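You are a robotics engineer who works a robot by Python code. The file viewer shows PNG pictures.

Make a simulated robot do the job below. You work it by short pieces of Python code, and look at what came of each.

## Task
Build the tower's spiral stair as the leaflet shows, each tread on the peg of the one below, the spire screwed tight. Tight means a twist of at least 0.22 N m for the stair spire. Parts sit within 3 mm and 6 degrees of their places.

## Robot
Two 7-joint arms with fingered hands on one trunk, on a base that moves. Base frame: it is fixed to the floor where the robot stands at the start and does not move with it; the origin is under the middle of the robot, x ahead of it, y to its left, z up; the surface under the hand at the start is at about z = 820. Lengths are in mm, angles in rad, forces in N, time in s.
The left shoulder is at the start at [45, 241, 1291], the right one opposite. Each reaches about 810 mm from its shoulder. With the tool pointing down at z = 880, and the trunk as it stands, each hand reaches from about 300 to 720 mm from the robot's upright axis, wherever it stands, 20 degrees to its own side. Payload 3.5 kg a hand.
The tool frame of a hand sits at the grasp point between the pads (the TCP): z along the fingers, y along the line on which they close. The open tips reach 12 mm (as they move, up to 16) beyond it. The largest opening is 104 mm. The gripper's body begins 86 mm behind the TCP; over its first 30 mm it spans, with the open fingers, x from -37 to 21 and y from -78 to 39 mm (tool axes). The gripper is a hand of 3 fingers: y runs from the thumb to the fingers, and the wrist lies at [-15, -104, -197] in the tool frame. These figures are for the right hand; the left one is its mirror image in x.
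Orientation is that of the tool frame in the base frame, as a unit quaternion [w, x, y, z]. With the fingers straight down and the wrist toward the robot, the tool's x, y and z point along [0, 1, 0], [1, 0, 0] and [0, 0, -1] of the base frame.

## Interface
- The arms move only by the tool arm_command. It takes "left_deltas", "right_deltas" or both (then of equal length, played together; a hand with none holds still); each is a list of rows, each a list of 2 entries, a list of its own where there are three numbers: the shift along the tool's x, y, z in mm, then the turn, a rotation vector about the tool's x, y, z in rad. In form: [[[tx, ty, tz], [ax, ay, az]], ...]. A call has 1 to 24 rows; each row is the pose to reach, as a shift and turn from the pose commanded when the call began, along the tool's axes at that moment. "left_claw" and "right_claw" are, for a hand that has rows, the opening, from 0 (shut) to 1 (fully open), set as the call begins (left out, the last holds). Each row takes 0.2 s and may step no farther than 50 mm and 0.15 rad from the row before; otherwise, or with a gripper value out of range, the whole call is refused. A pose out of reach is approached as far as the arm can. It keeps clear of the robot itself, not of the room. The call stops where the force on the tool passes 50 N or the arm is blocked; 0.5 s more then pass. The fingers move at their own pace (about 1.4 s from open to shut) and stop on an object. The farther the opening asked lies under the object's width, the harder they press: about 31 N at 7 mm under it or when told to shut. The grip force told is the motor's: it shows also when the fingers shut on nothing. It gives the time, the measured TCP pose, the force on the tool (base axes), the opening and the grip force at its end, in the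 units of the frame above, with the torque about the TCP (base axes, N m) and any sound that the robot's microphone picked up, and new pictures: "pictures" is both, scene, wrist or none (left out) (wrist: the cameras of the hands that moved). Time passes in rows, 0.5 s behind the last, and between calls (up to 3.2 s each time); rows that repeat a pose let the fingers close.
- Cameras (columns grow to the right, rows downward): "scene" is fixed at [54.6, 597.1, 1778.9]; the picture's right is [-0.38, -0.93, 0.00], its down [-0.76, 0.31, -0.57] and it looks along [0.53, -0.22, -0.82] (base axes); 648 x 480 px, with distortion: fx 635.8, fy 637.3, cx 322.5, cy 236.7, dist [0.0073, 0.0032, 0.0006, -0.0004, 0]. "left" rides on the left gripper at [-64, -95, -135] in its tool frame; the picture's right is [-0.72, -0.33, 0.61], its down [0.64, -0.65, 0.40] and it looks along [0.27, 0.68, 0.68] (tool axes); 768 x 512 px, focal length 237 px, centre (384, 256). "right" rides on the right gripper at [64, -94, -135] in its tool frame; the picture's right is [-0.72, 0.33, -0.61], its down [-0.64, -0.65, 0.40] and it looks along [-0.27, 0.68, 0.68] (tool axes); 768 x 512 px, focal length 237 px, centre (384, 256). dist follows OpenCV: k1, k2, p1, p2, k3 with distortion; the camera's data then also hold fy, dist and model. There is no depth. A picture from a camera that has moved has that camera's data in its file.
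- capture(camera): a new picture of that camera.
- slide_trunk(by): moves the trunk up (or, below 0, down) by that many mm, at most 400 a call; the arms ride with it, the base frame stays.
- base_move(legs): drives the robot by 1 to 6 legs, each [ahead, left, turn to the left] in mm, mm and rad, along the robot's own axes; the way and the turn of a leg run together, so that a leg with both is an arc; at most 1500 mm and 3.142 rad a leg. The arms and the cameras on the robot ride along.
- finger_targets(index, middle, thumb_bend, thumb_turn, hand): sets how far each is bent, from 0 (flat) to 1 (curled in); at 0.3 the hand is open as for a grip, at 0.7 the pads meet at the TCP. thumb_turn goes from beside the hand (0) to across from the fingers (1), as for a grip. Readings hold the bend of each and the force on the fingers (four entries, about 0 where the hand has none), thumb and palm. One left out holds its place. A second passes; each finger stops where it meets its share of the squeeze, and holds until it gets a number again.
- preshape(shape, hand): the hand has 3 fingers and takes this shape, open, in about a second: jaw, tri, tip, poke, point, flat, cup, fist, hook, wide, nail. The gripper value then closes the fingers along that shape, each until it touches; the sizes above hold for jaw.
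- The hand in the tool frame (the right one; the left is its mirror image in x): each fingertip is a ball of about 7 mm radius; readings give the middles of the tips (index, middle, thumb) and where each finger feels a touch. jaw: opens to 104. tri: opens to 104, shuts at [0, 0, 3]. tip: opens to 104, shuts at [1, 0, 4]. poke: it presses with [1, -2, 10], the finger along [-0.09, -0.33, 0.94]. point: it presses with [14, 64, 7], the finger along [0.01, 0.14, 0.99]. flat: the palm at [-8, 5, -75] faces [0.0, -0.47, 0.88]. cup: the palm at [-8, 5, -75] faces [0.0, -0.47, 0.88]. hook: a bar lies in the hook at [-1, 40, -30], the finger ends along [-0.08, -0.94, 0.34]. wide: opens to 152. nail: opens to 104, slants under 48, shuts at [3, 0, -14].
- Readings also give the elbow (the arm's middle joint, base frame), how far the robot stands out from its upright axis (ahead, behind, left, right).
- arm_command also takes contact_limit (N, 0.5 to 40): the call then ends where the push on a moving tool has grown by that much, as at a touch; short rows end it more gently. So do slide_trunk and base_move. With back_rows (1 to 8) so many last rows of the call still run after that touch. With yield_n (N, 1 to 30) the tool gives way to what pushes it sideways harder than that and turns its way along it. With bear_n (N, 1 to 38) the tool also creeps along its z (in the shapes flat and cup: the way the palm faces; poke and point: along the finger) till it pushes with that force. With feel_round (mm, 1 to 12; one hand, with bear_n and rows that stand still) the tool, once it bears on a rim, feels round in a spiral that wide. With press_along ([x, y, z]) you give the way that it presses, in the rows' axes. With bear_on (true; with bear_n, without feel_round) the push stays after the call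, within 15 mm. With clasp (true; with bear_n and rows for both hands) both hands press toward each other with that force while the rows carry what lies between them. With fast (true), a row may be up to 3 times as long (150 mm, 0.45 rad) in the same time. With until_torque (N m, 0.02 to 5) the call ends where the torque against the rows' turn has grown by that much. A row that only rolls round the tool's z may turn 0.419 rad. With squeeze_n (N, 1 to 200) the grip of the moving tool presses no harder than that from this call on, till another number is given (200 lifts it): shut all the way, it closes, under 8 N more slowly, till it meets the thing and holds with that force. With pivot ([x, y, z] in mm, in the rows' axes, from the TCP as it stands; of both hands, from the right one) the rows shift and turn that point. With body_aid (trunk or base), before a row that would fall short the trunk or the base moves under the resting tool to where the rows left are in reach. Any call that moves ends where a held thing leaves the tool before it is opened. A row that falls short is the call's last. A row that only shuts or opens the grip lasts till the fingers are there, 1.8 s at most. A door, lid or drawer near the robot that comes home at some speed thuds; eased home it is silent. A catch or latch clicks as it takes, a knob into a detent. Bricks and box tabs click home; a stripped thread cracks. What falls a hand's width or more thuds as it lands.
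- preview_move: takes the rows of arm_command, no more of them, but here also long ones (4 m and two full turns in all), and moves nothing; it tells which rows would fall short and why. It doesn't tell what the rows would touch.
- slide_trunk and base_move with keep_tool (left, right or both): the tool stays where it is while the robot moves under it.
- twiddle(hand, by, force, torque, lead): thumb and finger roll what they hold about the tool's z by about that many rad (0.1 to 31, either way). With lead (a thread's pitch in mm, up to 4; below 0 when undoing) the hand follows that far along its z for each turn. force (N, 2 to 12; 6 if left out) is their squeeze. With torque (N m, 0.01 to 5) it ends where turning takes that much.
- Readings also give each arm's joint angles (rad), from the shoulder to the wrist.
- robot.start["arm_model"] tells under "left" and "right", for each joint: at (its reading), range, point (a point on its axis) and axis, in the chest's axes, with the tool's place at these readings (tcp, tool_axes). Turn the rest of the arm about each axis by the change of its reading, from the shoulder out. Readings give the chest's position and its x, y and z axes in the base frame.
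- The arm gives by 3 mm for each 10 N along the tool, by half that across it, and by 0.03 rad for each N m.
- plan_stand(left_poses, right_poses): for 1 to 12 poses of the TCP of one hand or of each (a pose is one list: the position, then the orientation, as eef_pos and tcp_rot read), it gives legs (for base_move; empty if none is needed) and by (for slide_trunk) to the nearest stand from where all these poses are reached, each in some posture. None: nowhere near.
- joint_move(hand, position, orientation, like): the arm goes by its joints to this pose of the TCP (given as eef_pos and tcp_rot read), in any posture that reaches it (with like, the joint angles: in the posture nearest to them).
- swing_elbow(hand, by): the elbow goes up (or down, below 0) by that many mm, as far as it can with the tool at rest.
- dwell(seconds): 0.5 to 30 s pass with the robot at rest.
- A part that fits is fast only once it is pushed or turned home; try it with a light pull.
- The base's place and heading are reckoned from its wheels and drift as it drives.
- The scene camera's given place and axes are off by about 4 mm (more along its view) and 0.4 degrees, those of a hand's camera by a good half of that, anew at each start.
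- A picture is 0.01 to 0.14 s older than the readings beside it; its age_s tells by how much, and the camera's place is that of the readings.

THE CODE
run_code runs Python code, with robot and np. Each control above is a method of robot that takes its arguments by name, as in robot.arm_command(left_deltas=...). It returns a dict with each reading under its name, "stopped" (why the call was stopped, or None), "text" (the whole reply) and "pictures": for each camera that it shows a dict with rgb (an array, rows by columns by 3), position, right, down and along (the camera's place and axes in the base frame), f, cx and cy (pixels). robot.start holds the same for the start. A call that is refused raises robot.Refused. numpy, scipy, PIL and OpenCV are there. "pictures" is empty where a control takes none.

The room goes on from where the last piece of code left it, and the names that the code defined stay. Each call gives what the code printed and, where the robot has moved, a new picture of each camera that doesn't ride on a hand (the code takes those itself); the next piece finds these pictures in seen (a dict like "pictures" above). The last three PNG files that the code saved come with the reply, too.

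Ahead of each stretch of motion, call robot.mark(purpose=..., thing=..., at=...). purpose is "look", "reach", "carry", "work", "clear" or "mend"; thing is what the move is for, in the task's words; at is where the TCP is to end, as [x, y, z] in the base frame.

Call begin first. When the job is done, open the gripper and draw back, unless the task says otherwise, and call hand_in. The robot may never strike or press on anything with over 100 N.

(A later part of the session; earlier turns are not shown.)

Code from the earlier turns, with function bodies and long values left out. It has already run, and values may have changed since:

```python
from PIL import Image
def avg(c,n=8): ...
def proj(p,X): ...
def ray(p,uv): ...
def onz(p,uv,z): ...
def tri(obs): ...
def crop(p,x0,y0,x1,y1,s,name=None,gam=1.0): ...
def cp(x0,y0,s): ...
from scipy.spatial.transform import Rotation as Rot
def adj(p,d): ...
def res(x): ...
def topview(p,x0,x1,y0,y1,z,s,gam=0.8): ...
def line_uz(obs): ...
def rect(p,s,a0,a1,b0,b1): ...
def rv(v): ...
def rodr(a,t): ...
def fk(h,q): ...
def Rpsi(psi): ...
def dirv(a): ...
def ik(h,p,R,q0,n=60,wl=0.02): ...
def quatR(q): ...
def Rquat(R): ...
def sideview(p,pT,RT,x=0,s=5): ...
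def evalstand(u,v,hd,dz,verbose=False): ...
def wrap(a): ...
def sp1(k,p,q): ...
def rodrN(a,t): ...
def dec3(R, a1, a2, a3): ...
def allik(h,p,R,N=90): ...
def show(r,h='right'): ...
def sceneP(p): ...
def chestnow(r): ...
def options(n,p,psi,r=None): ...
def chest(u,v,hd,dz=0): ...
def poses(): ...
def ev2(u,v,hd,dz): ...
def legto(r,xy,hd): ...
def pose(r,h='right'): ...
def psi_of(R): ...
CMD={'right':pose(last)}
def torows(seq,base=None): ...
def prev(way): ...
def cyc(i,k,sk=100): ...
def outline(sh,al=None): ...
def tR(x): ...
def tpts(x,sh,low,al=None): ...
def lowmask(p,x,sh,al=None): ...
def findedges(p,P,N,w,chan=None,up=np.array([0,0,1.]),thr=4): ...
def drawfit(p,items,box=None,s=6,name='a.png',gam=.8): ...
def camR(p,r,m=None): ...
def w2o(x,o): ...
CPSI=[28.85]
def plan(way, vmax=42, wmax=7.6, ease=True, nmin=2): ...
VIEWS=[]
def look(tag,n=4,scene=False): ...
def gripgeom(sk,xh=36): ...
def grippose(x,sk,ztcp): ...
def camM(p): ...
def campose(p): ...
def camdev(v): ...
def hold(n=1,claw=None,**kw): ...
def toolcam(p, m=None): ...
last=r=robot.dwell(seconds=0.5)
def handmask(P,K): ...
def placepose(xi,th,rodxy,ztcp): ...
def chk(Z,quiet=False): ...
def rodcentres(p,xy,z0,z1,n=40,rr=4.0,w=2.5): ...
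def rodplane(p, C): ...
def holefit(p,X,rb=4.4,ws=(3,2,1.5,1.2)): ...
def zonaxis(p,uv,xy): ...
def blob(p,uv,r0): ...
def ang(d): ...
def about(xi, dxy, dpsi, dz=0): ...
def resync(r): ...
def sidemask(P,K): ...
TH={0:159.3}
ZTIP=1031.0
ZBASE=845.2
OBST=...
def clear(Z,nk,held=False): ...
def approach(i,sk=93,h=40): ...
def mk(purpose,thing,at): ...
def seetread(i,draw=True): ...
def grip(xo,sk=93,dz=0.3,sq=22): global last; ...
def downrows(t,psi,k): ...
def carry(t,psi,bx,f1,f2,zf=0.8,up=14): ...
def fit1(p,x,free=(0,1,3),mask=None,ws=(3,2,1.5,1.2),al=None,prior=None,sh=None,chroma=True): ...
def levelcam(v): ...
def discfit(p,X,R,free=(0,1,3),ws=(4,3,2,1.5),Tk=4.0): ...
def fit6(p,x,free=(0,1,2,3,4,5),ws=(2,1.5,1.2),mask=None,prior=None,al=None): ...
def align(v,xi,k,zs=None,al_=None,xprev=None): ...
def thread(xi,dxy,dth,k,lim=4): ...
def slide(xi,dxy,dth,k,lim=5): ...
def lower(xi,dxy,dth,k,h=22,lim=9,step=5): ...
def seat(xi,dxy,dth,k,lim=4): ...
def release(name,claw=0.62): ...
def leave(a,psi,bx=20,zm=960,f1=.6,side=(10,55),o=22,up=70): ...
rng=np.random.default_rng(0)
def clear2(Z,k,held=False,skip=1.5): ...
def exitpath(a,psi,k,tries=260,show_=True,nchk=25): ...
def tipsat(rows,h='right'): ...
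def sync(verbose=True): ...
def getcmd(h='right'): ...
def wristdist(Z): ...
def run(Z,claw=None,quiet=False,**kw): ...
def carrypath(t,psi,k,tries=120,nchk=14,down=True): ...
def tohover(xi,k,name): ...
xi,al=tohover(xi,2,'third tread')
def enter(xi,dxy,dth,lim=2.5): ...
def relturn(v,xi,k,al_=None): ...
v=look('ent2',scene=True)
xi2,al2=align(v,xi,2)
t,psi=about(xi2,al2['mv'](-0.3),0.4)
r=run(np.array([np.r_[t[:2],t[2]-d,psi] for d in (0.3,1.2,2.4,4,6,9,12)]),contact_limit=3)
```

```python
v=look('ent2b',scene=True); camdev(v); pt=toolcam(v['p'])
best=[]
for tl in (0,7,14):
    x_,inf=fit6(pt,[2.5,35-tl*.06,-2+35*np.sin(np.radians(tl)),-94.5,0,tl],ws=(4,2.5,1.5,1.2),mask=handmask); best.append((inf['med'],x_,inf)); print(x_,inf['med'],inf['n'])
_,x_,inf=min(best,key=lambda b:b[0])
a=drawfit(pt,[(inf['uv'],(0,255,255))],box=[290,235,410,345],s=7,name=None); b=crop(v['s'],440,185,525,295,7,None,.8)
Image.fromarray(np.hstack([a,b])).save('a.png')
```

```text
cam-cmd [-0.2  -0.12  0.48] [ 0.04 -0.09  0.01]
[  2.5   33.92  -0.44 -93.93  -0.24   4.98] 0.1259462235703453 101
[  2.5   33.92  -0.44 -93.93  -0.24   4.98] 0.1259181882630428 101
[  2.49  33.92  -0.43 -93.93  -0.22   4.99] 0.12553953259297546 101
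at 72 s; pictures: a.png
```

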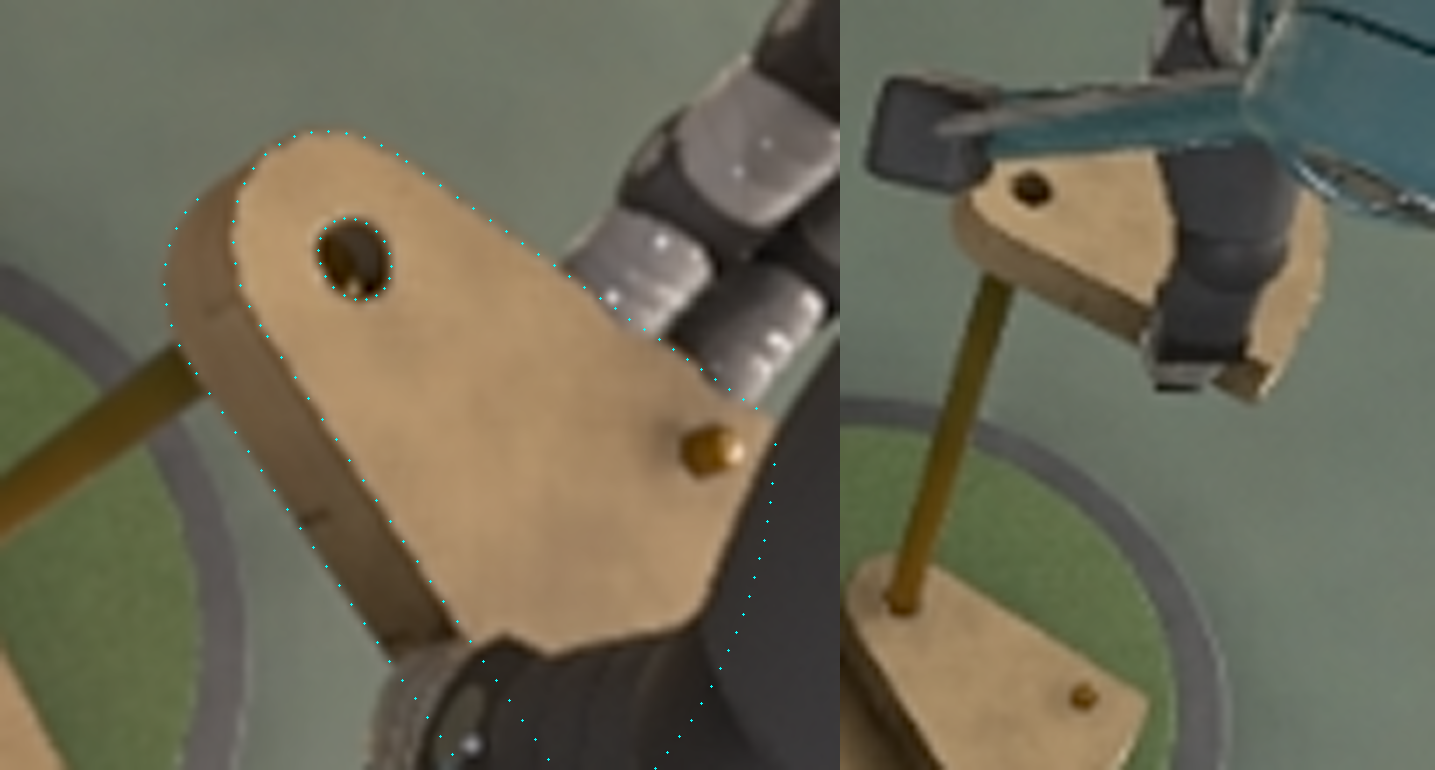

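```python
TILT=[0.0]
def Rt(psi,tl=None): return Rpsi(psi)@rv([0,np.radians(TILT[0] if tl is None else tl),0])
def _run(Z,claw=None,quiet=False,**kw):
    global last
    for a in range(0,len(Z),24):
        z=Z[a:a+24]; seq=[(x[:3],Rt(x[3],x[4] if len(x)>4 else None)) for x in z]
        args=dict(right_deltas=torows(seq),**kw)
        if claw is not None and a==0: args['right_claw']=float(claw)
        last=r=robot.arm_command(**args)
        CMD['right']=seq[-1]; CPSI[0]=z[-1,3]
        if z.shape[1]>4: TILT[0]=z[-1,4]
        pm,Rm=pose(r)
        if r['stopped'] or 'out of reach' in r['text']: break
    if not quiet: show(r)
    print(' meas-cmd',pm-CMD['right'][0],np.degrees(Rot.from_matrix(Rm@CMD['right'][1].T).as_rotvec()))
    return r
def levelcam(v):
    pt=toolcam(v['p']); pc,Rc_=campose(v['p']); ps=psi_of(v['cmd'][1]); Rz=rv([0,0,np.radians(ps)]); T=Rz.T@Rc_@Rpsi(ps).T@Rz
    w=Rot.from_matrix(T).as_rotvec(); w[2]=0; T=rv(w); q=dict(pt)
    for k_ in ('position','right','down','along'): q[k_]=T@pt[k_]
    return q,T
ht=np.array([34.6,2.5,8.5]); p0=CMD['right'][0]; ps=CPSI[0]; H=p0+Rt(ps,0)@ht
Z=[np.r_[H-Rt(ps,b)@ht,ps,b] for b in (-1.2,-2.4,-3.6)]
Z+=[np.r_[Z[-1][:3]-[0,0,d],ps,-3.6] for d in (1.5,4,7,11,15,20)]
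mk('mend','third tread',Z[-1][:3]); r=run(np.array(Z),claw=0.0,squeeze_n=30,contact_limit=3.5)
v=look('ent2c',scene=True); camdev(v); pl,T=levelcam(v)
x_,inf=fit6(pl,[2.5,34,-2.5,-94.5,0,1],ws=(4,2.5,1.5,1.2),mask=sidemask); print(x_,inf['med'])
a=drawfit(pl,[(inf['uv'],(0,255,255))],box=[290,235,410,345],s=7,name=None); b=crop(v['s'],440,185,525,295,7,None,.8)
Image.fromarray(np.hstack([a,b])).save('a.png')
```

```text
stop: None | t 74.4
 pos [481.1, 165.0, 1018.6] psi -34.56 zaxis [-0.03 -0.05 -1.  ] F [0.7, -1.2, -0.7] T [0.02, -0.01, -0.07] open 36.5 grip 29.8
 q [1.072, 2.299, -1.354, 2.183, -2.103, 0.927, -1.789] elbow [145.6, 150.9, 1327.4] chest [21.3, 635.3, 1221.3]
 tips [[3.4, 23.9, 4.0], [-10.6, 26.9, 3.8], [0.3, -30.2, 3.3]] ff [17.4, 9.9, 0.0, 0.0, 25.5, 0.0]
  ['right_touch: [[3.7, 20.8, 3.7], [-11.9, 23.1, 4.4], [-0.4, -25.5, 2.4]]', "right joints allow a turn about the tool's z of: [6.283, -0.524]"]
 meas-cmd [0.34 1.5  1.44] [ 0.   -0.1  -0.35]
 cam-cmd [-0.23  1.54  0.79] [ 0.15 -0.07 -0.26]
[  3.51  32.68  -3.64 -94.74   0.68   1.9 ] 0.1094083692193888
at 74 s; pictures: scene, a.png
```

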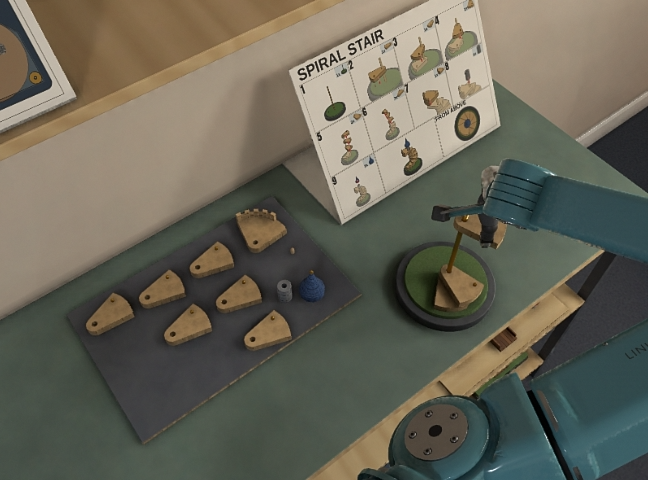

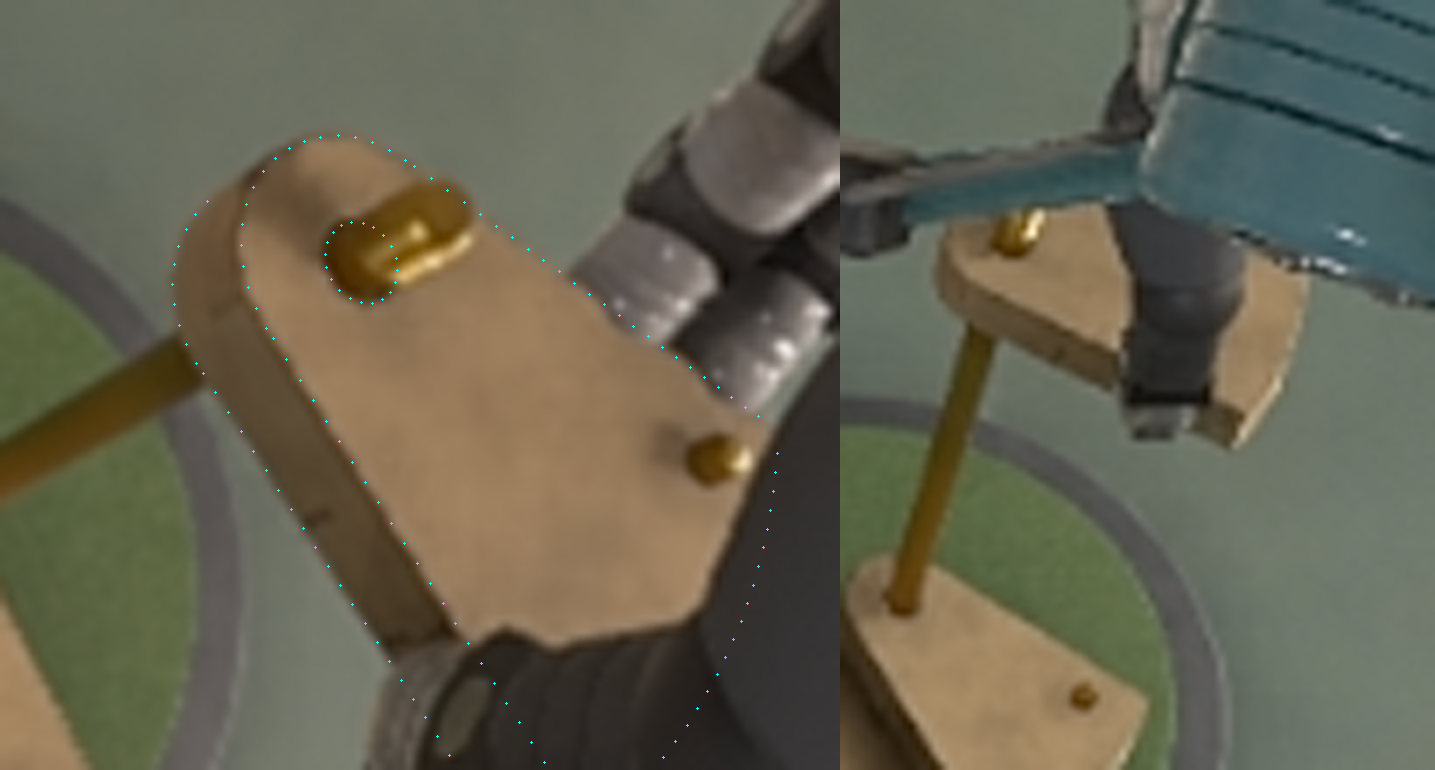

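```python
xi=np.array([3.3,32.8,-3.4,-94.7,0,0])
mk('carry','third tread',np.r_[CMD['right'][0][:2],890])
def lower(xi,dxy,dth,k,h=20,lim=7,step=5.5):
    t,psi=about(xi,dxy,0); t2,psi2=about(xi,dxy,dth); zs=ZBASE+14*(k+1)-xi[2]; z0=t[2]; n=int(np.ceil((z0-zs-h)/step)); n=min(max(n,2),24)
    Z=[]
    for i in range(1,n+1):
        f=min(1,i/4); Z.append(np.r_[t[:2]+(t2-t)[:2]*f,z0+(zs+h-z0)*i/n,psi+(psi2-psi)*f])
    r=run(np.array(Z),contact_limit=lim)
    v=look(f'low{k}',scene=True); camdev(v); pl,T=levelcam(v)
    x_,inf=fit6(pl,xi,ws=(3,2,1.5),mask=sidemask); print(' 6dof',x_)
    x4,dth=relturn(v,xi,k)
    a=drawfit(pl,[(inf['uv'],(0,255,255))],box=[250,225,420,405],s=5,name=None); b=crop(v['s'],395,190,515,340,6,None,.8)
    Image.fromarray(np.hstack([a,b])).save('a.png')
    return x4,dth
x4,dth=lower(xi,[.4,-.6],0.3,2)
```

```text
stop: None | t 79.1
 pos [482.9, 163.1, 910.5] psi -33.89 zaxis [-0.03 -0.05 -1.  ] F [1.8, -1.8, -0.4] T [0.03, -0.03, -0.06] open 35.9 grip 29.4
 q [1.133, 2.103, -1.7, 2.1, -2.496, 0.827, -1.492] elbow [190.1, 138.3, 1283.8] chest [22.3, 635.3, 1221.1]
 tips [[6.5, 24.3, 3.8], [-9.9, 28.3, 4.4], [-0.7, -29.0, 3.3]] ff [17.6, 12.0, 0.0, 0.0, 28.0, 0.0]
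  ['right_touch: [[5.3, 21.3, 3.7], [-11.1, 25.0, 3.9], [-1.8, -24.8, 2.9]]', "right joints allow a turn about the tool's z of: [6.283, -2.793]"]
 meas-cmd [ 1.61  0.31 -0.1 ] [-0.09 -0.14  0.02]
 cam-cmd [2.16 0.06 1.29] [ 0.08 -0.08  0.  ]
 6dof [  2.31  32.36  -4.58 -90.65   0.66   3.28]
 in hand [  1.67  32.71  -3.4  -92.92] by own peg -93.84 r 47.3 | top tread [  0.58  33.46 -37.4  228.71] med 0.23 turn needed: outline -2.37 peg -1.45; by record -1.88
at 79 s; pictures: scene, a.png
```

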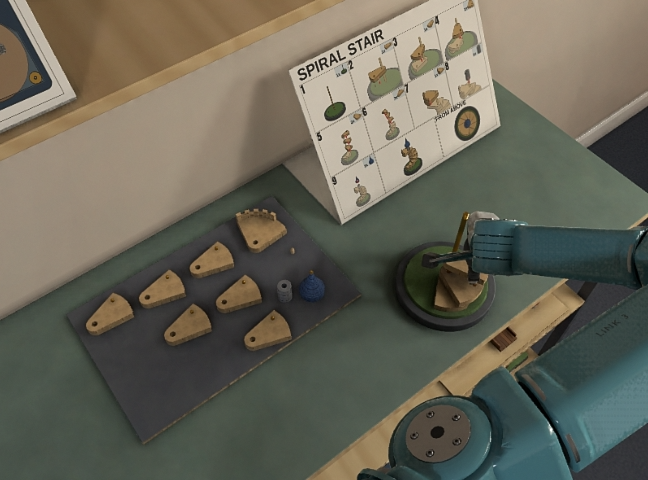

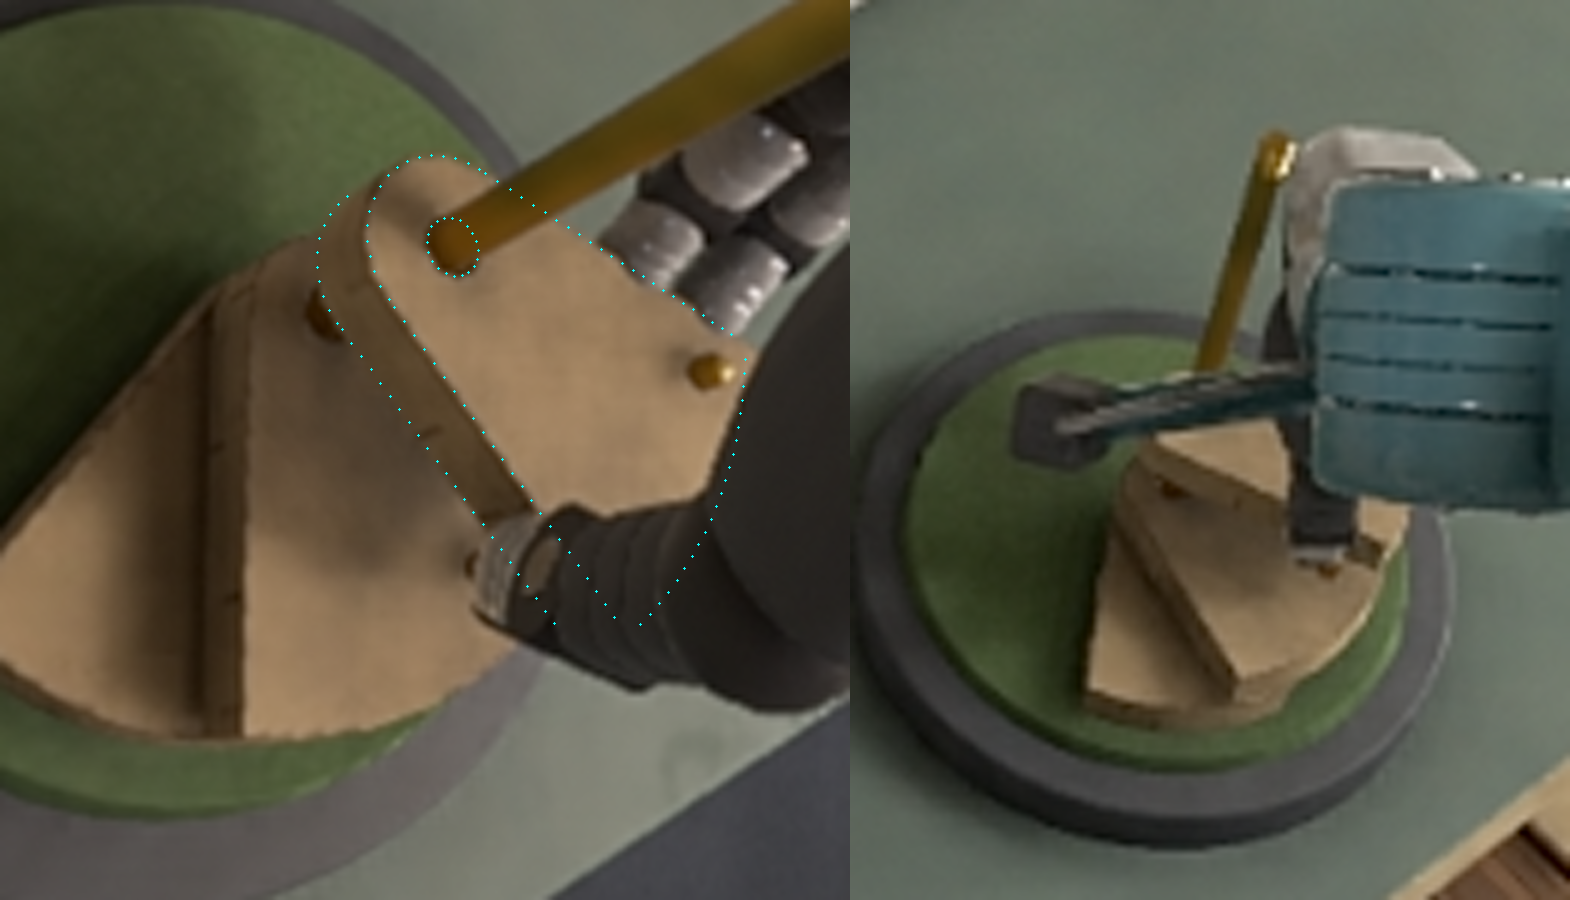

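```python
def seat(xi,dxy,dth,k,lim=4):
    t,psi=about(xi,dxy,dth); zs=ZBASE+14*(k+1)-xi[2]; z0=t[2]; p0,ps0=CMD['right'][0].copy(),CPSI[0]
    Z=[np.r_[p0[:2]+(t-p0)[:2]*f,z0+(zs+8-z0)*f,ps0+(psi-ps0)*f] for f in (.25,.5,.75,1)]+[np.r_[t[:2],z,psi] for z in np.linspace(zs+6.5,zs-3.5,8)]
    r=run(np.array(Z),contact_limit=lim)
    print(' seat expected %.1f, now %.1f'%(zs,r['right_eef_pos'][2]))
    v=look(f'seat{k}',scene=True); camdev(v); pl,T=levelcam(v)
    xh_,inf=fit6(pl,np.r_[xi[:4],0,0],(0,1,2,3),mask=sidemask)
    xl,inf2=fit6(pl,[xh_[0],xh_[1],xh_[2]-14,TH[k-1]-CPSI[0]],(2,3),ws=(3,2,1.5),mask=lambda P,K:(K==2)|(K==0)); print(' held',xh_[:4],'lower',xl[:4],'step: %.1f mm %.1f deg'%(xh_[2]-xl[2],(xh_[3]-xl[3])%360))
    a=drawfit(pl,[(inf['uv'],(0,255,255)),(inf2['e'],(255,255,0))],box=[250,225,420,405],s=5,name=None); b=crop(v['s'],395,190,515,340,6,None,.8)
    Image.fromarray(np.hstack([a,b])).save('a.png')
    return r
r=seat(x4,[.3,-.3],-1.9,2)
```

```text
stop: None | t 81.7
 pos [481.3, 163.2, 888.2] psi -35.58 zaxis [-0.03 -0.05 -1.  ] F [-0.1, -1.3, 2.7] T [0.05, 0.03, 0.0] open 35.9 grip 29.7
 q [1.148, 2.051, -1.777, 2.072, -2.578, 0.834, -1.389] elbow [198.8, 139.2, 1271.3] chest [22.0, 635.5, 1221.1]
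 tips [[6.5, 24.3, 3.8], [-9.9, 28.3, 4.4], [1.4, -29.7, 3.4]] ff [18.2, 10.4, 0.0, 0.0, 27.2, 0.1]
  ['right_touch: [[6.0, 20.6, 3.4], [-11.1, 23.7, 4.2], [-1.7, -24.9, 2.8]]', "right joints allow a turn about the tool's z of: [6.283, -2.793]"]
 meas-cmd [0.57 0.05 1.1 ] [ 0.09 -0.33  0.23]
 seat expected 890.6, now 888.2
 cam-cmd [-0.04  1.93  1.54] [ 0.16 -0.25  0.25]
 held [  0.95  33.87  -1.57 -94.25] lower [  0.95  33.87 -15.17 229.85] step: 13.6 mm 35.9 deg
at 82 s; pictures: scene, a.png
```

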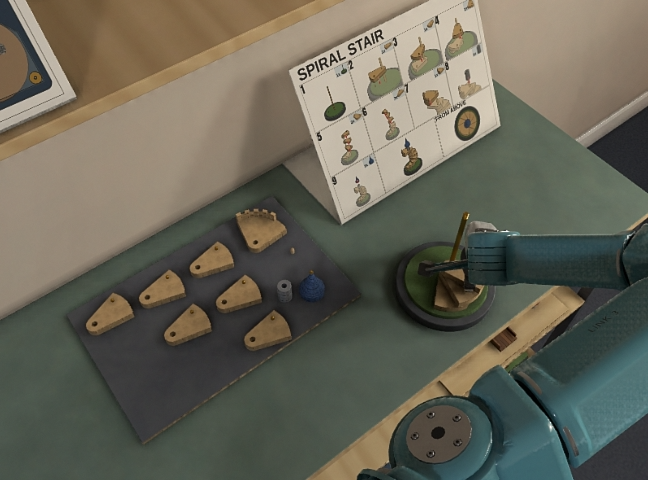

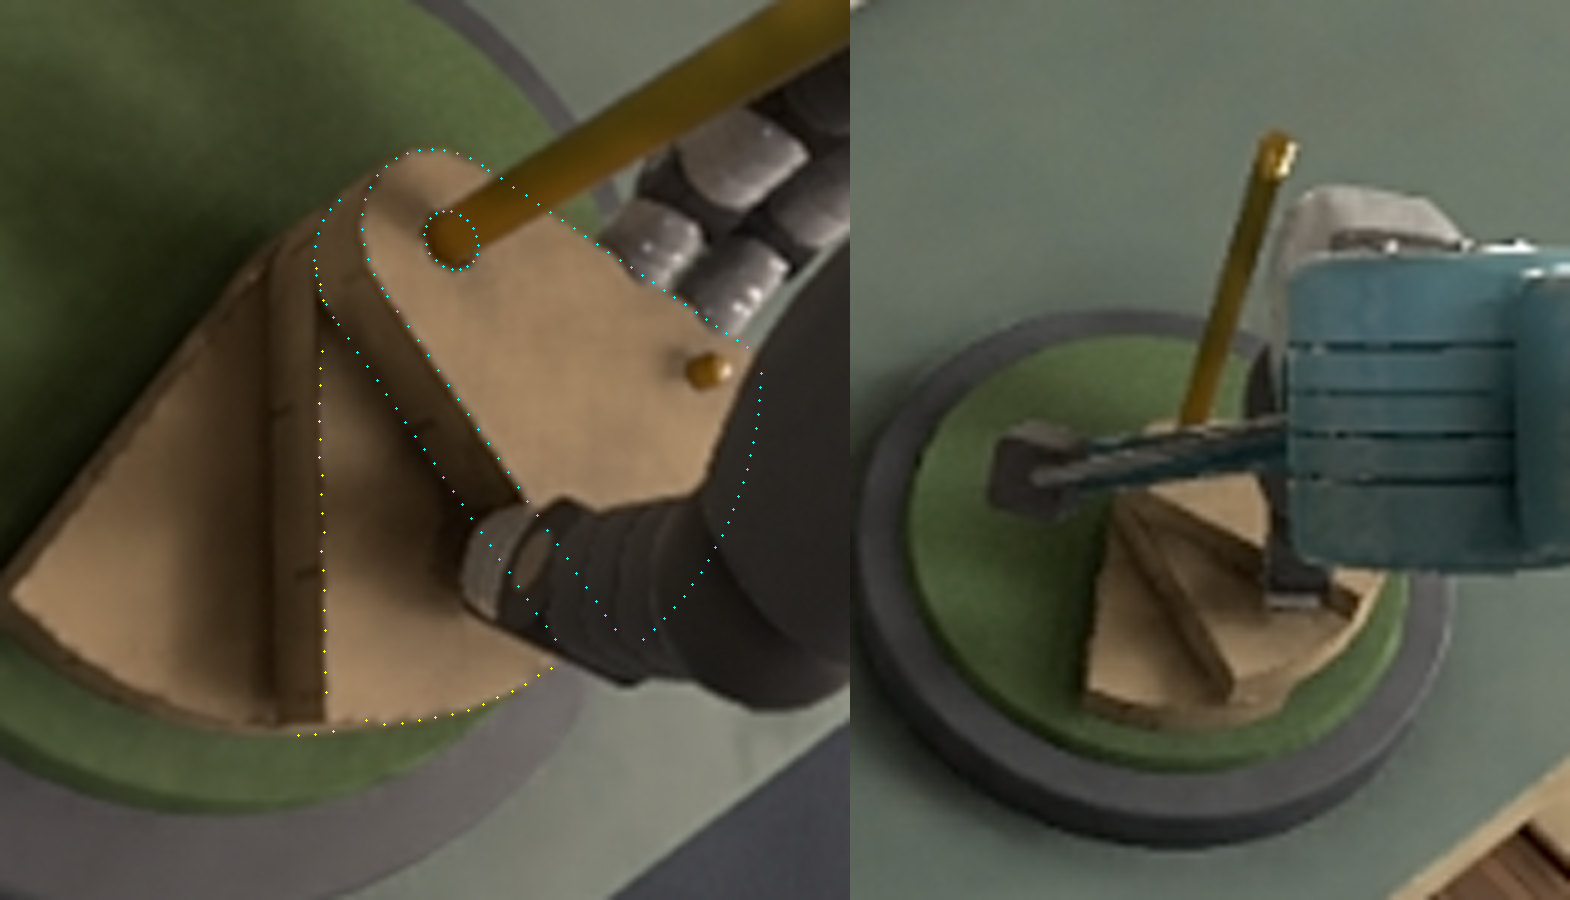

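```python
TH[2]=231.3
def exitpath(a,psi,k,tries=500,nchk=20):
    g=CMD['right'][0]; p0=CPSI[0]; out=-Rpsi(p0)[:,0]; cands=[]
    for it in range(tries):
        o=rng.uniform(3,40); sd=rng.uniform(-45,45),rng.uniform(-10,60); up=rng.uniform(45,max(60,1075-g[2])); f0=rng.uniform(0,.15)
        m=(g+a)/2+[rng.uniform(-50,80),rng.uniform(-110,40),0]; m[2]=rng.uniform(950,1080); f1=rng.uniform(.25,.8)
        Z=plan([(g+out*2+[0,0,24],p0),(g+out*o+[sd[0],sd[1],up],p0+(psi-p0)*f0),(m,p0+(psi-p0)*f1),(a+(m-a)*[.08,.08,0]+[0,0,25],psi-(psi-p0)*.02),(a,psi)])
        wd=wristdist(Z)
        if wd.min()<280 or wd.max()>578: continue
        ZZ=np.vstack([np.r_[g,p0],Z]); D,Zf=clear2(ZZ,k)
        dist=np.linalg.norm(Zf[:,:3]-g,axis=1); need=np.minimum(22,5+dist*.1)
        if (D['rod']<need).any() or D['stair'].min()<4 or min(D[n_].min() for n_ in list(OBST)+['shelf','leaf'])<22: continue
        L=np.linalg.norm(np.diff(ZZ[:,:3],axis=0),axis=1).sum(); acc=np.linalg.norm(np.diff(ZZ[:,:3],2,axis=0),axis=1).sum()
        cands.append((L+12*len(Z)+.7*acc,Z,{n_:int(d.min()) for n_,d in D.items()},int(wd.min())))
    cands.sort(key=lambda c:c[0])
    for c in cands[:nchk]:
        if chk(c[1],True):
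            print(len(cands),'clear paths; taking cost %d'%c[0],len(c[1]),'rows',c[2],'wrist',c[3]); Z=c[1]
            return np.hstack([Z,(TILT[0]*np.maximum(0,1-np.arange(1,len(Z)+1)/3))[:,None]])
    print('no path',len(cands))
    if cands: chk(cands[0][1])
def nexttread(i,k,name):
    a,psi=approach(i); Z=exitpath(a,psi,k)
    if Z is None: return None
    mk('reach',name,a-[0,0,40]); r=run(Z,claw=0.66)
    if 'out of reach' in r['text'] or r['stopped']: return None
    return seetread(i)
release('third tread'); xo=nexttread(4,3,'fourth tread')
```

```text
meas-cmd [-1.23  0.15 -1.  ] [ 0.14 -0.18  0.22]
 released: open 64.5 F [0.4, -0.6, 0.2] [0.1, 0.0, 0.1, 0.1, 0.0, 0.1]
33 clear paths; taking cost 957 17 rows {'rod': 11, 'stair': 25, 'spire': 53, 'sleeve': 75, 'landing': 97, 'shelf': 159, 'leaf': 125} wrist 324
stop: None | t 87.0
 pos [589.2, 611.8, 878.4] psi 19.63 zaxis [-0.  0. -1.] F [0.0, 0.3, -0.4] T [0.03, 0.01, 0.01] open 68.8 grip 0.0
 q [1.007, 0.984, -1.175, 1.869, -2.541, 1.168, -2.016] elbow [402.7, 302.7, 1110.0] chest [21.9, 635.4, 1221.4]
 tips [[5.6, 41.1, 4.3], [-11.4, 41.2, 3.8], [0.5, -42.8, 3.1]] ff [0.1, 0.0, 0.0, 0.1, 0.0, 0.0]
  ["right joints allow a turn about the tool's z of: [2.618, -0.698]"]
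 meas-cmd [ 1.05 -1.02 -2.6 ] [0.13 0.19 0.18]
 cam-cmd [ 0.22 -1.39 -0.69] [0.21 0.15 0.17]
 tread [576.84 648.67 843.11 -73.56] diff [-1.26  1.23  2.41 -0.01] med 0.08 n 101
at 87 s; pictures: scene, a.png
```

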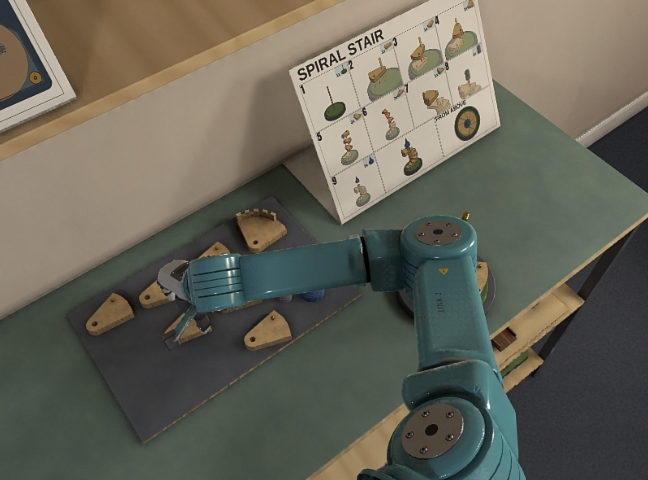

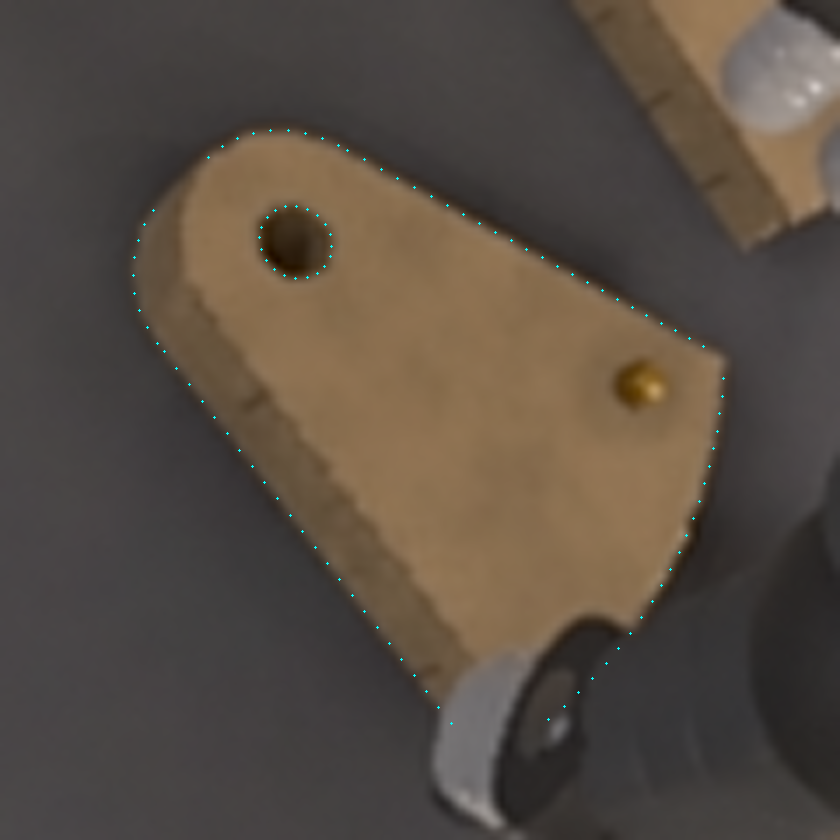

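```python
xi=grip(xo,dz=-0.8,sq=30)
xi,al=tohover(xi,3,'fourth tread')
```

```text
meas-cmd [-0.69  1.45  0.79] [0.2  0.28 0.19]
 F [0.3, -0.7, -0.3] [0.0, 0.0, 0.1, 0.0, 0.0, 0.1]
stop: None | t 90.1
 pos [586.1, 615.4, 843.1] psi 19.63 zaxis [-0.  0. -1.] F [0.0, 0.2, 0.4] T [0.01, 0.01, -0.01] open 36.8 grip 30.3
 q [0.949, 0.946, -1.203, 1.803, -2.618, 1.1, -1.983] elbow [402.6, 308.2, 1090.7] chest [22.0, 635.4, 1221.4]
 tips [[5.7, 22.7, 2.9], [-11.4, 27.0, 4.5], [-0.1, -29.2, 2.2]] ff [17.4, 10.4, 0.0, 0.0, 27.5, 0.0]
  ['right_mean force: [0.08, 0.05, -0.03]', 'right_touch: [[5.0, 19.0, 3.5], [-12.1, 22.4, 4.0], [-0.9, -24.7, 3.1]]', "right joints allow a turn about the tool's z of: [2.443, -0.698]"]
 meas-cmd [-0.79  1.35  0.79] [0.13 0.19 0.19]
 in hand [ -2.08  31.85   0.1  -92.16   0.     0.  ] med 0.11 n 74
 6dof [ -1.96  31.78  -0.13 -91.77   0.32   0.57]
[ 503.78  158.73 1053.4 ] -0.5382393251837527
107 clear paths; taking 15 rows {'rod': 9, 'stair': 147, 'spire': 80, 'sleeve': 87, 'landing': 125, 'shelf': 143, 'leaf': 175} wrist 318
stop: None | t 93.4
 pos [503.9, 159.2, 1054.0] psi -0.65 zaxis [ 0.  0. -1.] F [0.4, -0.9, -0.7] T [-0.02, 0.02, 0.0] open 35.3 grip 30.0
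 q [1.25, 2.321, -1.37, 1.922, -1.44, 0.714, -2.965] elbow [126.3, 145.0, 1305.7] chest [22.2, 634.6, 1222.5]
 tips [[5.7, 22.7, 2.9], [-11.4, 27.0, 4.5], [-0.1, -29.2, 2.2]] ff [17.4, 10.5, 0.0, 0.0, 27.7, 0.1]
  ['right_touch: [[4.9, 19.2, 3.6], [-12.3, 23.0, 4.4], [-1.2, -24.1, 3.2]]', "right joints allow a turn about the tool's z of: [6.283, 0.0]"]
 meas-cmd [0.12 0.47 0.6 ] [ 0.08 -0.08 -0.11]
 cam-cmd [0.78 1.57 0.99] [ 0.06 -0.04 -0.18]
 in hand [ -0.7   30.82  -1.32 -91.03  -0.53   1.8 ] med 0.13 hole [-0.77 31.02 -1.32] | rod n=40 e=0.07 r=3.48 nz 0.0012
 lateral off 1.58 (disc says 2.67) | along off by disc 3.03 [  -5.1    30.03 -208.2    71.01] e 0.15 n 108
 top tread [  -4.19   29.73 -166.2   230.57] med 0.10 n 57 z free 0.6 abs th 230.03 along off 2.77 lat 2.59 turn needed -2.40
 scene: hole r 4.37 e 0.04 off 2.05 | outline off 1.89 med 0.14 n 74 [ 3.03 -0.84] | rod shift [-0.07  0.02  0.17] | weights lat 0.93 along 0.37 -> along off 1.13 (outline) 1.58 (hole)
at 93 s; pictures: scene, a.png
```

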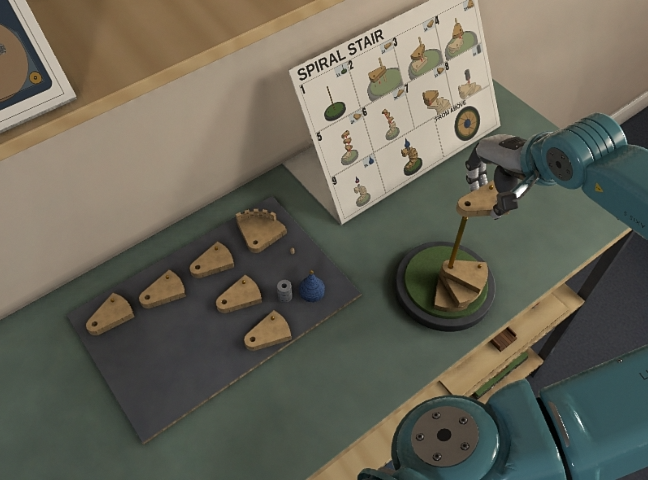

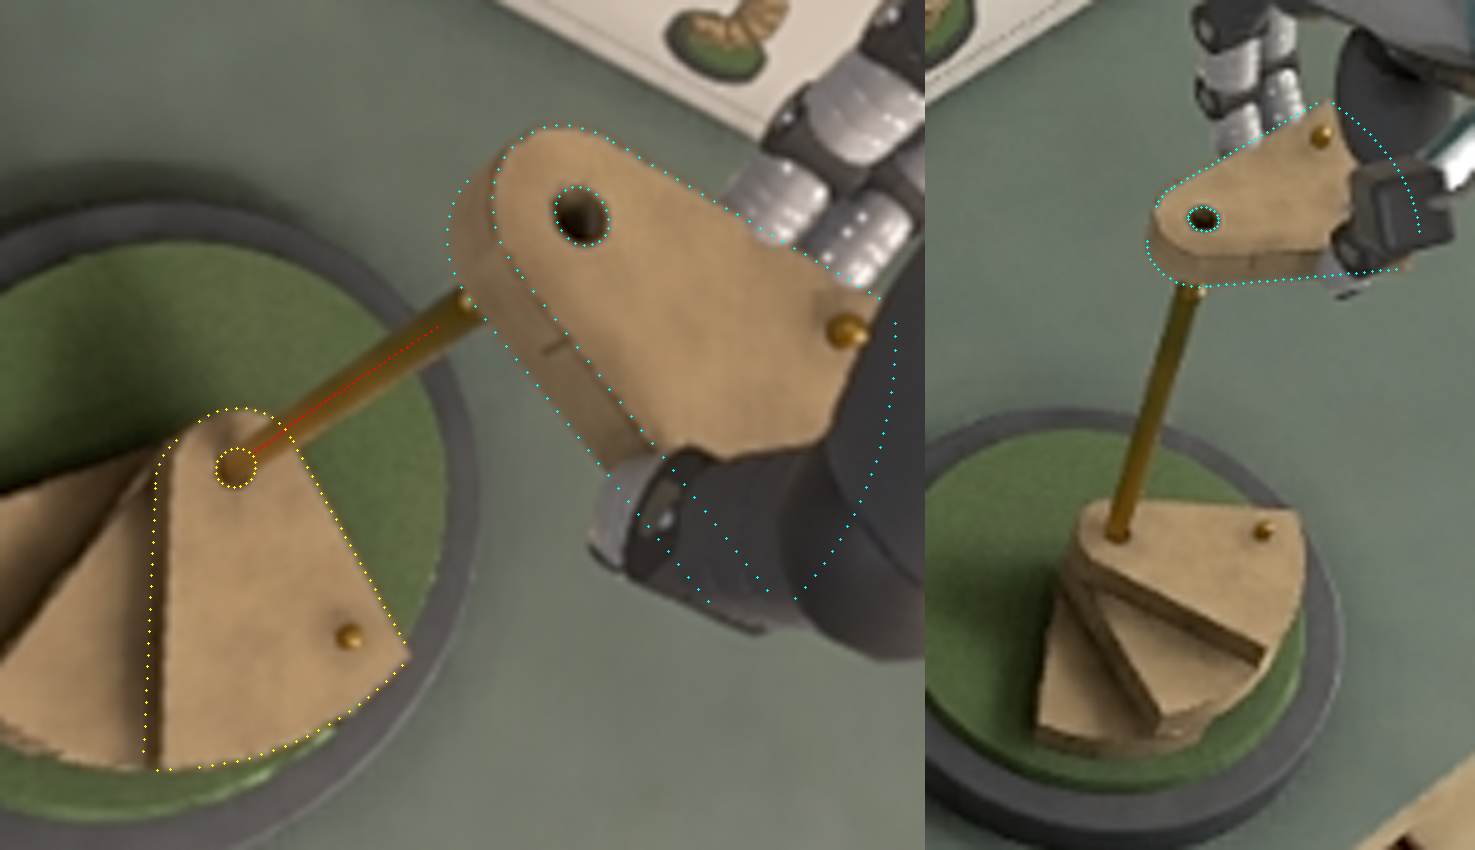

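```python
def enter(xi,dxy,dth,lim=2.5):
    t,psi=about(xi,dxy,dth); z0=t[2]; ent=ZTIP+14-xi[2]-1
    zs=[z0-1.0,z0-2.2]+list(np.linspace(z0-3.8,ent-3,5))+[ent-5.5,ent-9,ent-13]
    r=run(np.array([np.r_[t[:2],z,psi] for z in zs]),contact_limit=lim); print(' entry at %.1f'%ent)
    return not r['stopped'] and 'out of reach' not in r['text']
def afterstop(xi,k):
    v=look(f'ent{k}',scene=True); camdev(v); x_,al_=align(v,xi,k)
    x6,inf=fit6(toolcam(v['p']),xi,ws=(4,2.5,1.5,1.2),mask=handmask); print('6dof free',x6)
    return x_,al_
xi=np.r_[-1.2,31.2,-0.6,-92.0,0,0]
if enter(xi,al['mv'](1.45),-0.7): x4,dth=lower(xi,[0,0],0,3)
else: xi2,al2=afterstop(xi,3)
```

```text
stop: None | t 95.8
 pos [502.6, 158.6, 1031.0] psi -1.21 zaxis [ 0.  0. -1.] F [0.4, 0.9, -1.2] T [0.0, -0.02, 0.02] open 35.3 grip 30.2
 q [1.246, 2.314, -1.44, 1.937, -1.491, 0.646, -2.93] elbow [129.2, 143.7, 1298.7] chest [22.3, 634.4, 1222.5]
 tips [[5.7, 22.7, 2.9], [-11.4, 27.0, 4.5], [0.5, -29.2, 3.4]] ff [17.7, 10.6, 0.0, 0.0, 27.9, 0.0]
  ['right_touch: [[5.3, 18.9, 3.3], [-12.5, 23.5, 3.8], [-2.1, -23.9, 2.9]]', "right joints allow a turn about the tool's z of: [6.283, 0.0]"]
 meas-cmd [ 1.11  0.85 -0.6 ] [ 0.08 -0.08  0.02]
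 entry at 1044.6
stop: None | t 100.6
 pos [502.0, 158.5, 920.5] psi -1.38 zaxis [ 0.  0. -1.] F [1.7, 1.6, -0.2] T [0.0, -0.01, -0.04] open 33.8 grip 30.1
 q [1.279, 2.169, -1.78, 1.876, -1.808, 0.36, -2.702] elbow [162.2, 131.1, 1269.3] chest [23.0, 634.8, 1220.2]
 tips [[8.1, 23.4, 3.9], [-11.4, 27.0, 4.5], [0.5, -29.2, 3.4]] ff [17.1, 12.1, 0.0, 0.1, 27.8, 0.0]
  ['right_touch: [[6.4, 19.1, 4.0], [-11.5, 23.2, 3.4], [-1.1, -23.9, 3.4]]', "right joints allow a turn about the tool's z of: [0.0, 0.0]"]
 meas-cmd [ 0.51  0.75 -1.3 ] [ 0.24 -0.08 -0.14]
 cam-cmd [ 1.92  0.34 -0.57] [ 0.18 -0.15 -0.09]
 6dof [ -1.67  31.29   0.07 -90.29  -0.99   2.95]
 in hand [ -0.98  31.02  -0.6  -92.56] by own peg -93.49 r 46.9 | top tread [ -0.81  30.82 -34.6  230.57] med 0.28 turn needed: outline -0.87 peg 0.06; by record 1.10
at 101 s; pictures: scene, a.png
```

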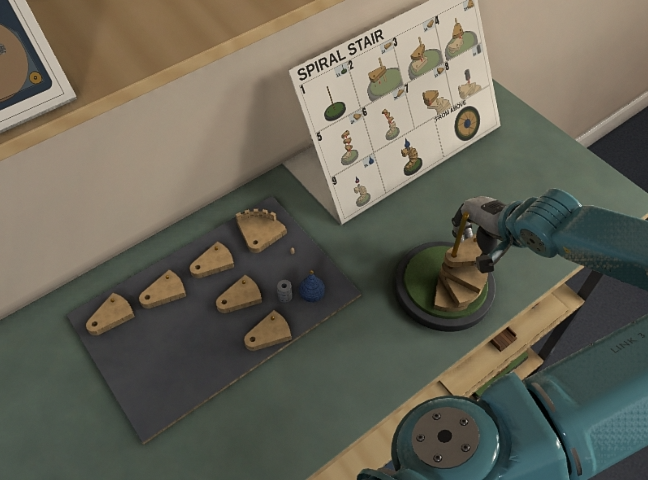

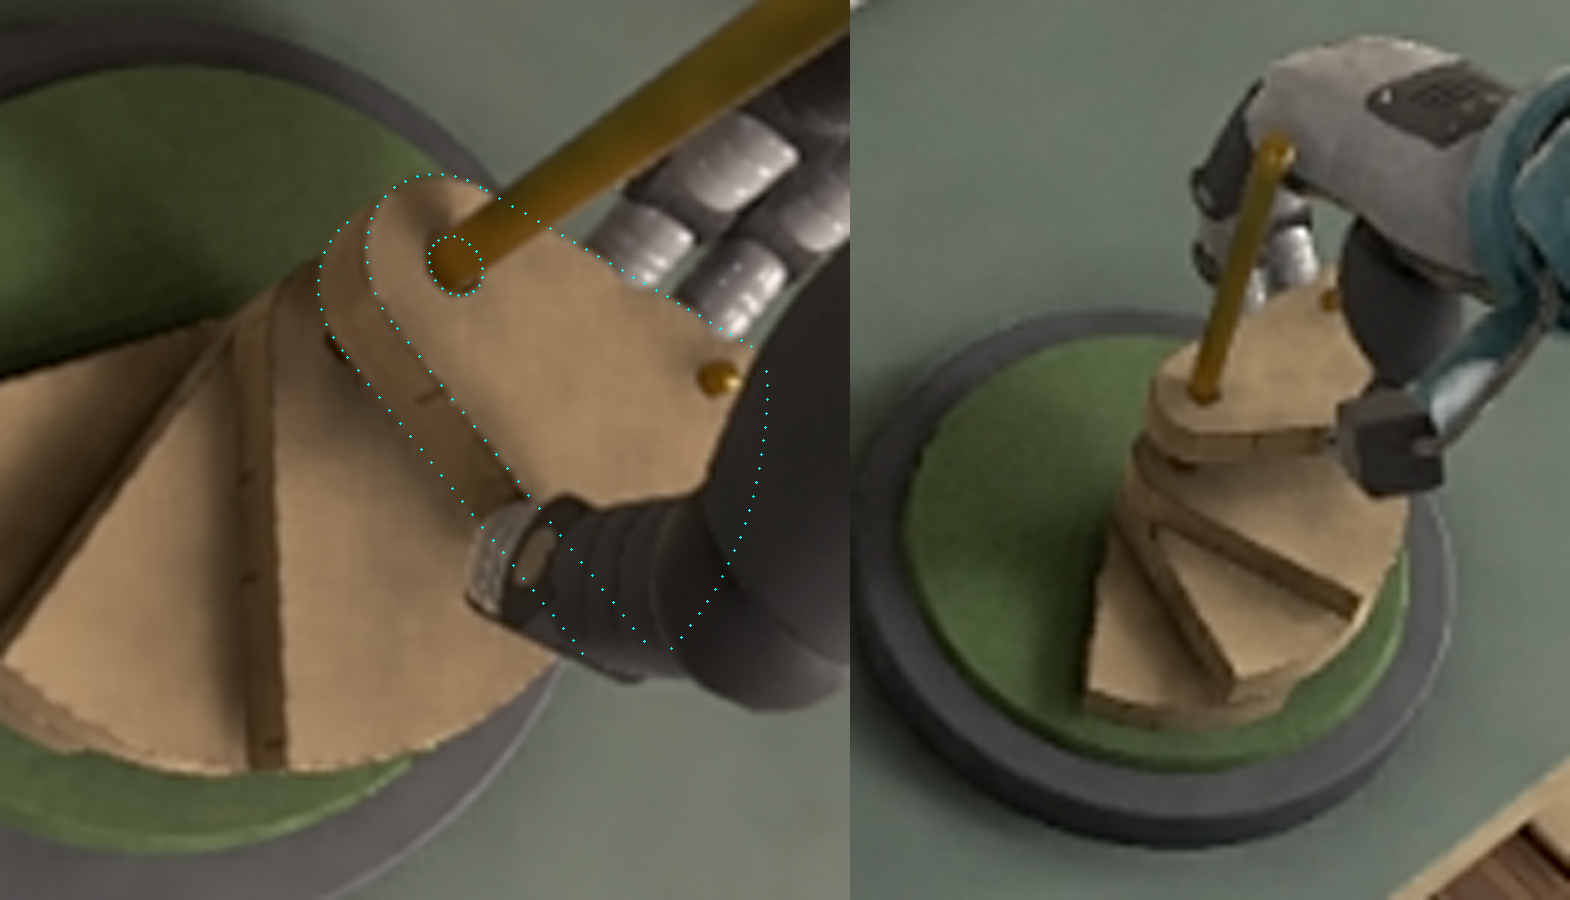

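```python
r=seat(x4,[.3,.3],-0.2,3)
```

```text
stop: stopped in row 12 (right hand): the force on the tool changed by as much as was asked; the commanded pose now lies on the row's line, as far along as the tool got | t 103.7
 pos [501.9, 159.1, 901.7] psi -1.13 zaxis [ 0.  0. -1.] F [-0.5, 0.2, 1.5] T [0.05, -0.02, -0.03] open 33.4 grip 30.0
 q [1.304, 2.133, -1.848, 1.85, -1.897, 0.319, -2.628] elbow [170.6, 134.9, 1264.1] chest [22.7, 634.7, 1220.2]
 tips [[7.6, 22.0, 3.6], [-11.4, 27.0, 4.5], [0.5, -29.2, 3.4]] ff [16.6, 11.5, 0.0, 0.0, 27.4, 0.0]
  ['right_touch: [[7.1, 19.1, 4.0], [-12.2, 23.1, 4.4], [-0.2, -23.7, 3.5]]', "right joints allow a turn about the tool's z of: [6.109, 0.0]", "stopped in row 12 (right hand): the force on the tool changed by as much as was asked; the commanded pose now lies on the row's line, as far along as the tool got"]
 meas-cmd [0.22 1.05 3.4 ] [ 0.08 -0.08  0.3 ]
 sync: moved [-0.01  0.45  2.7 ] psi -1.44 -> -1.45 tilt [0. 0. 0.]
 seat expected 901.8, now 901.7
 cam-cmd [ 1.84 -0.34  1.71] [ 0.14 -0.11  0.29]
 held [ -0.08  31.03  -1.88 -93.24] lower [ -0.08  31.03 -14.86 230.35] step: 13.0 mm 36.4 deg
at 104 s; pictures: scene, a.png
```

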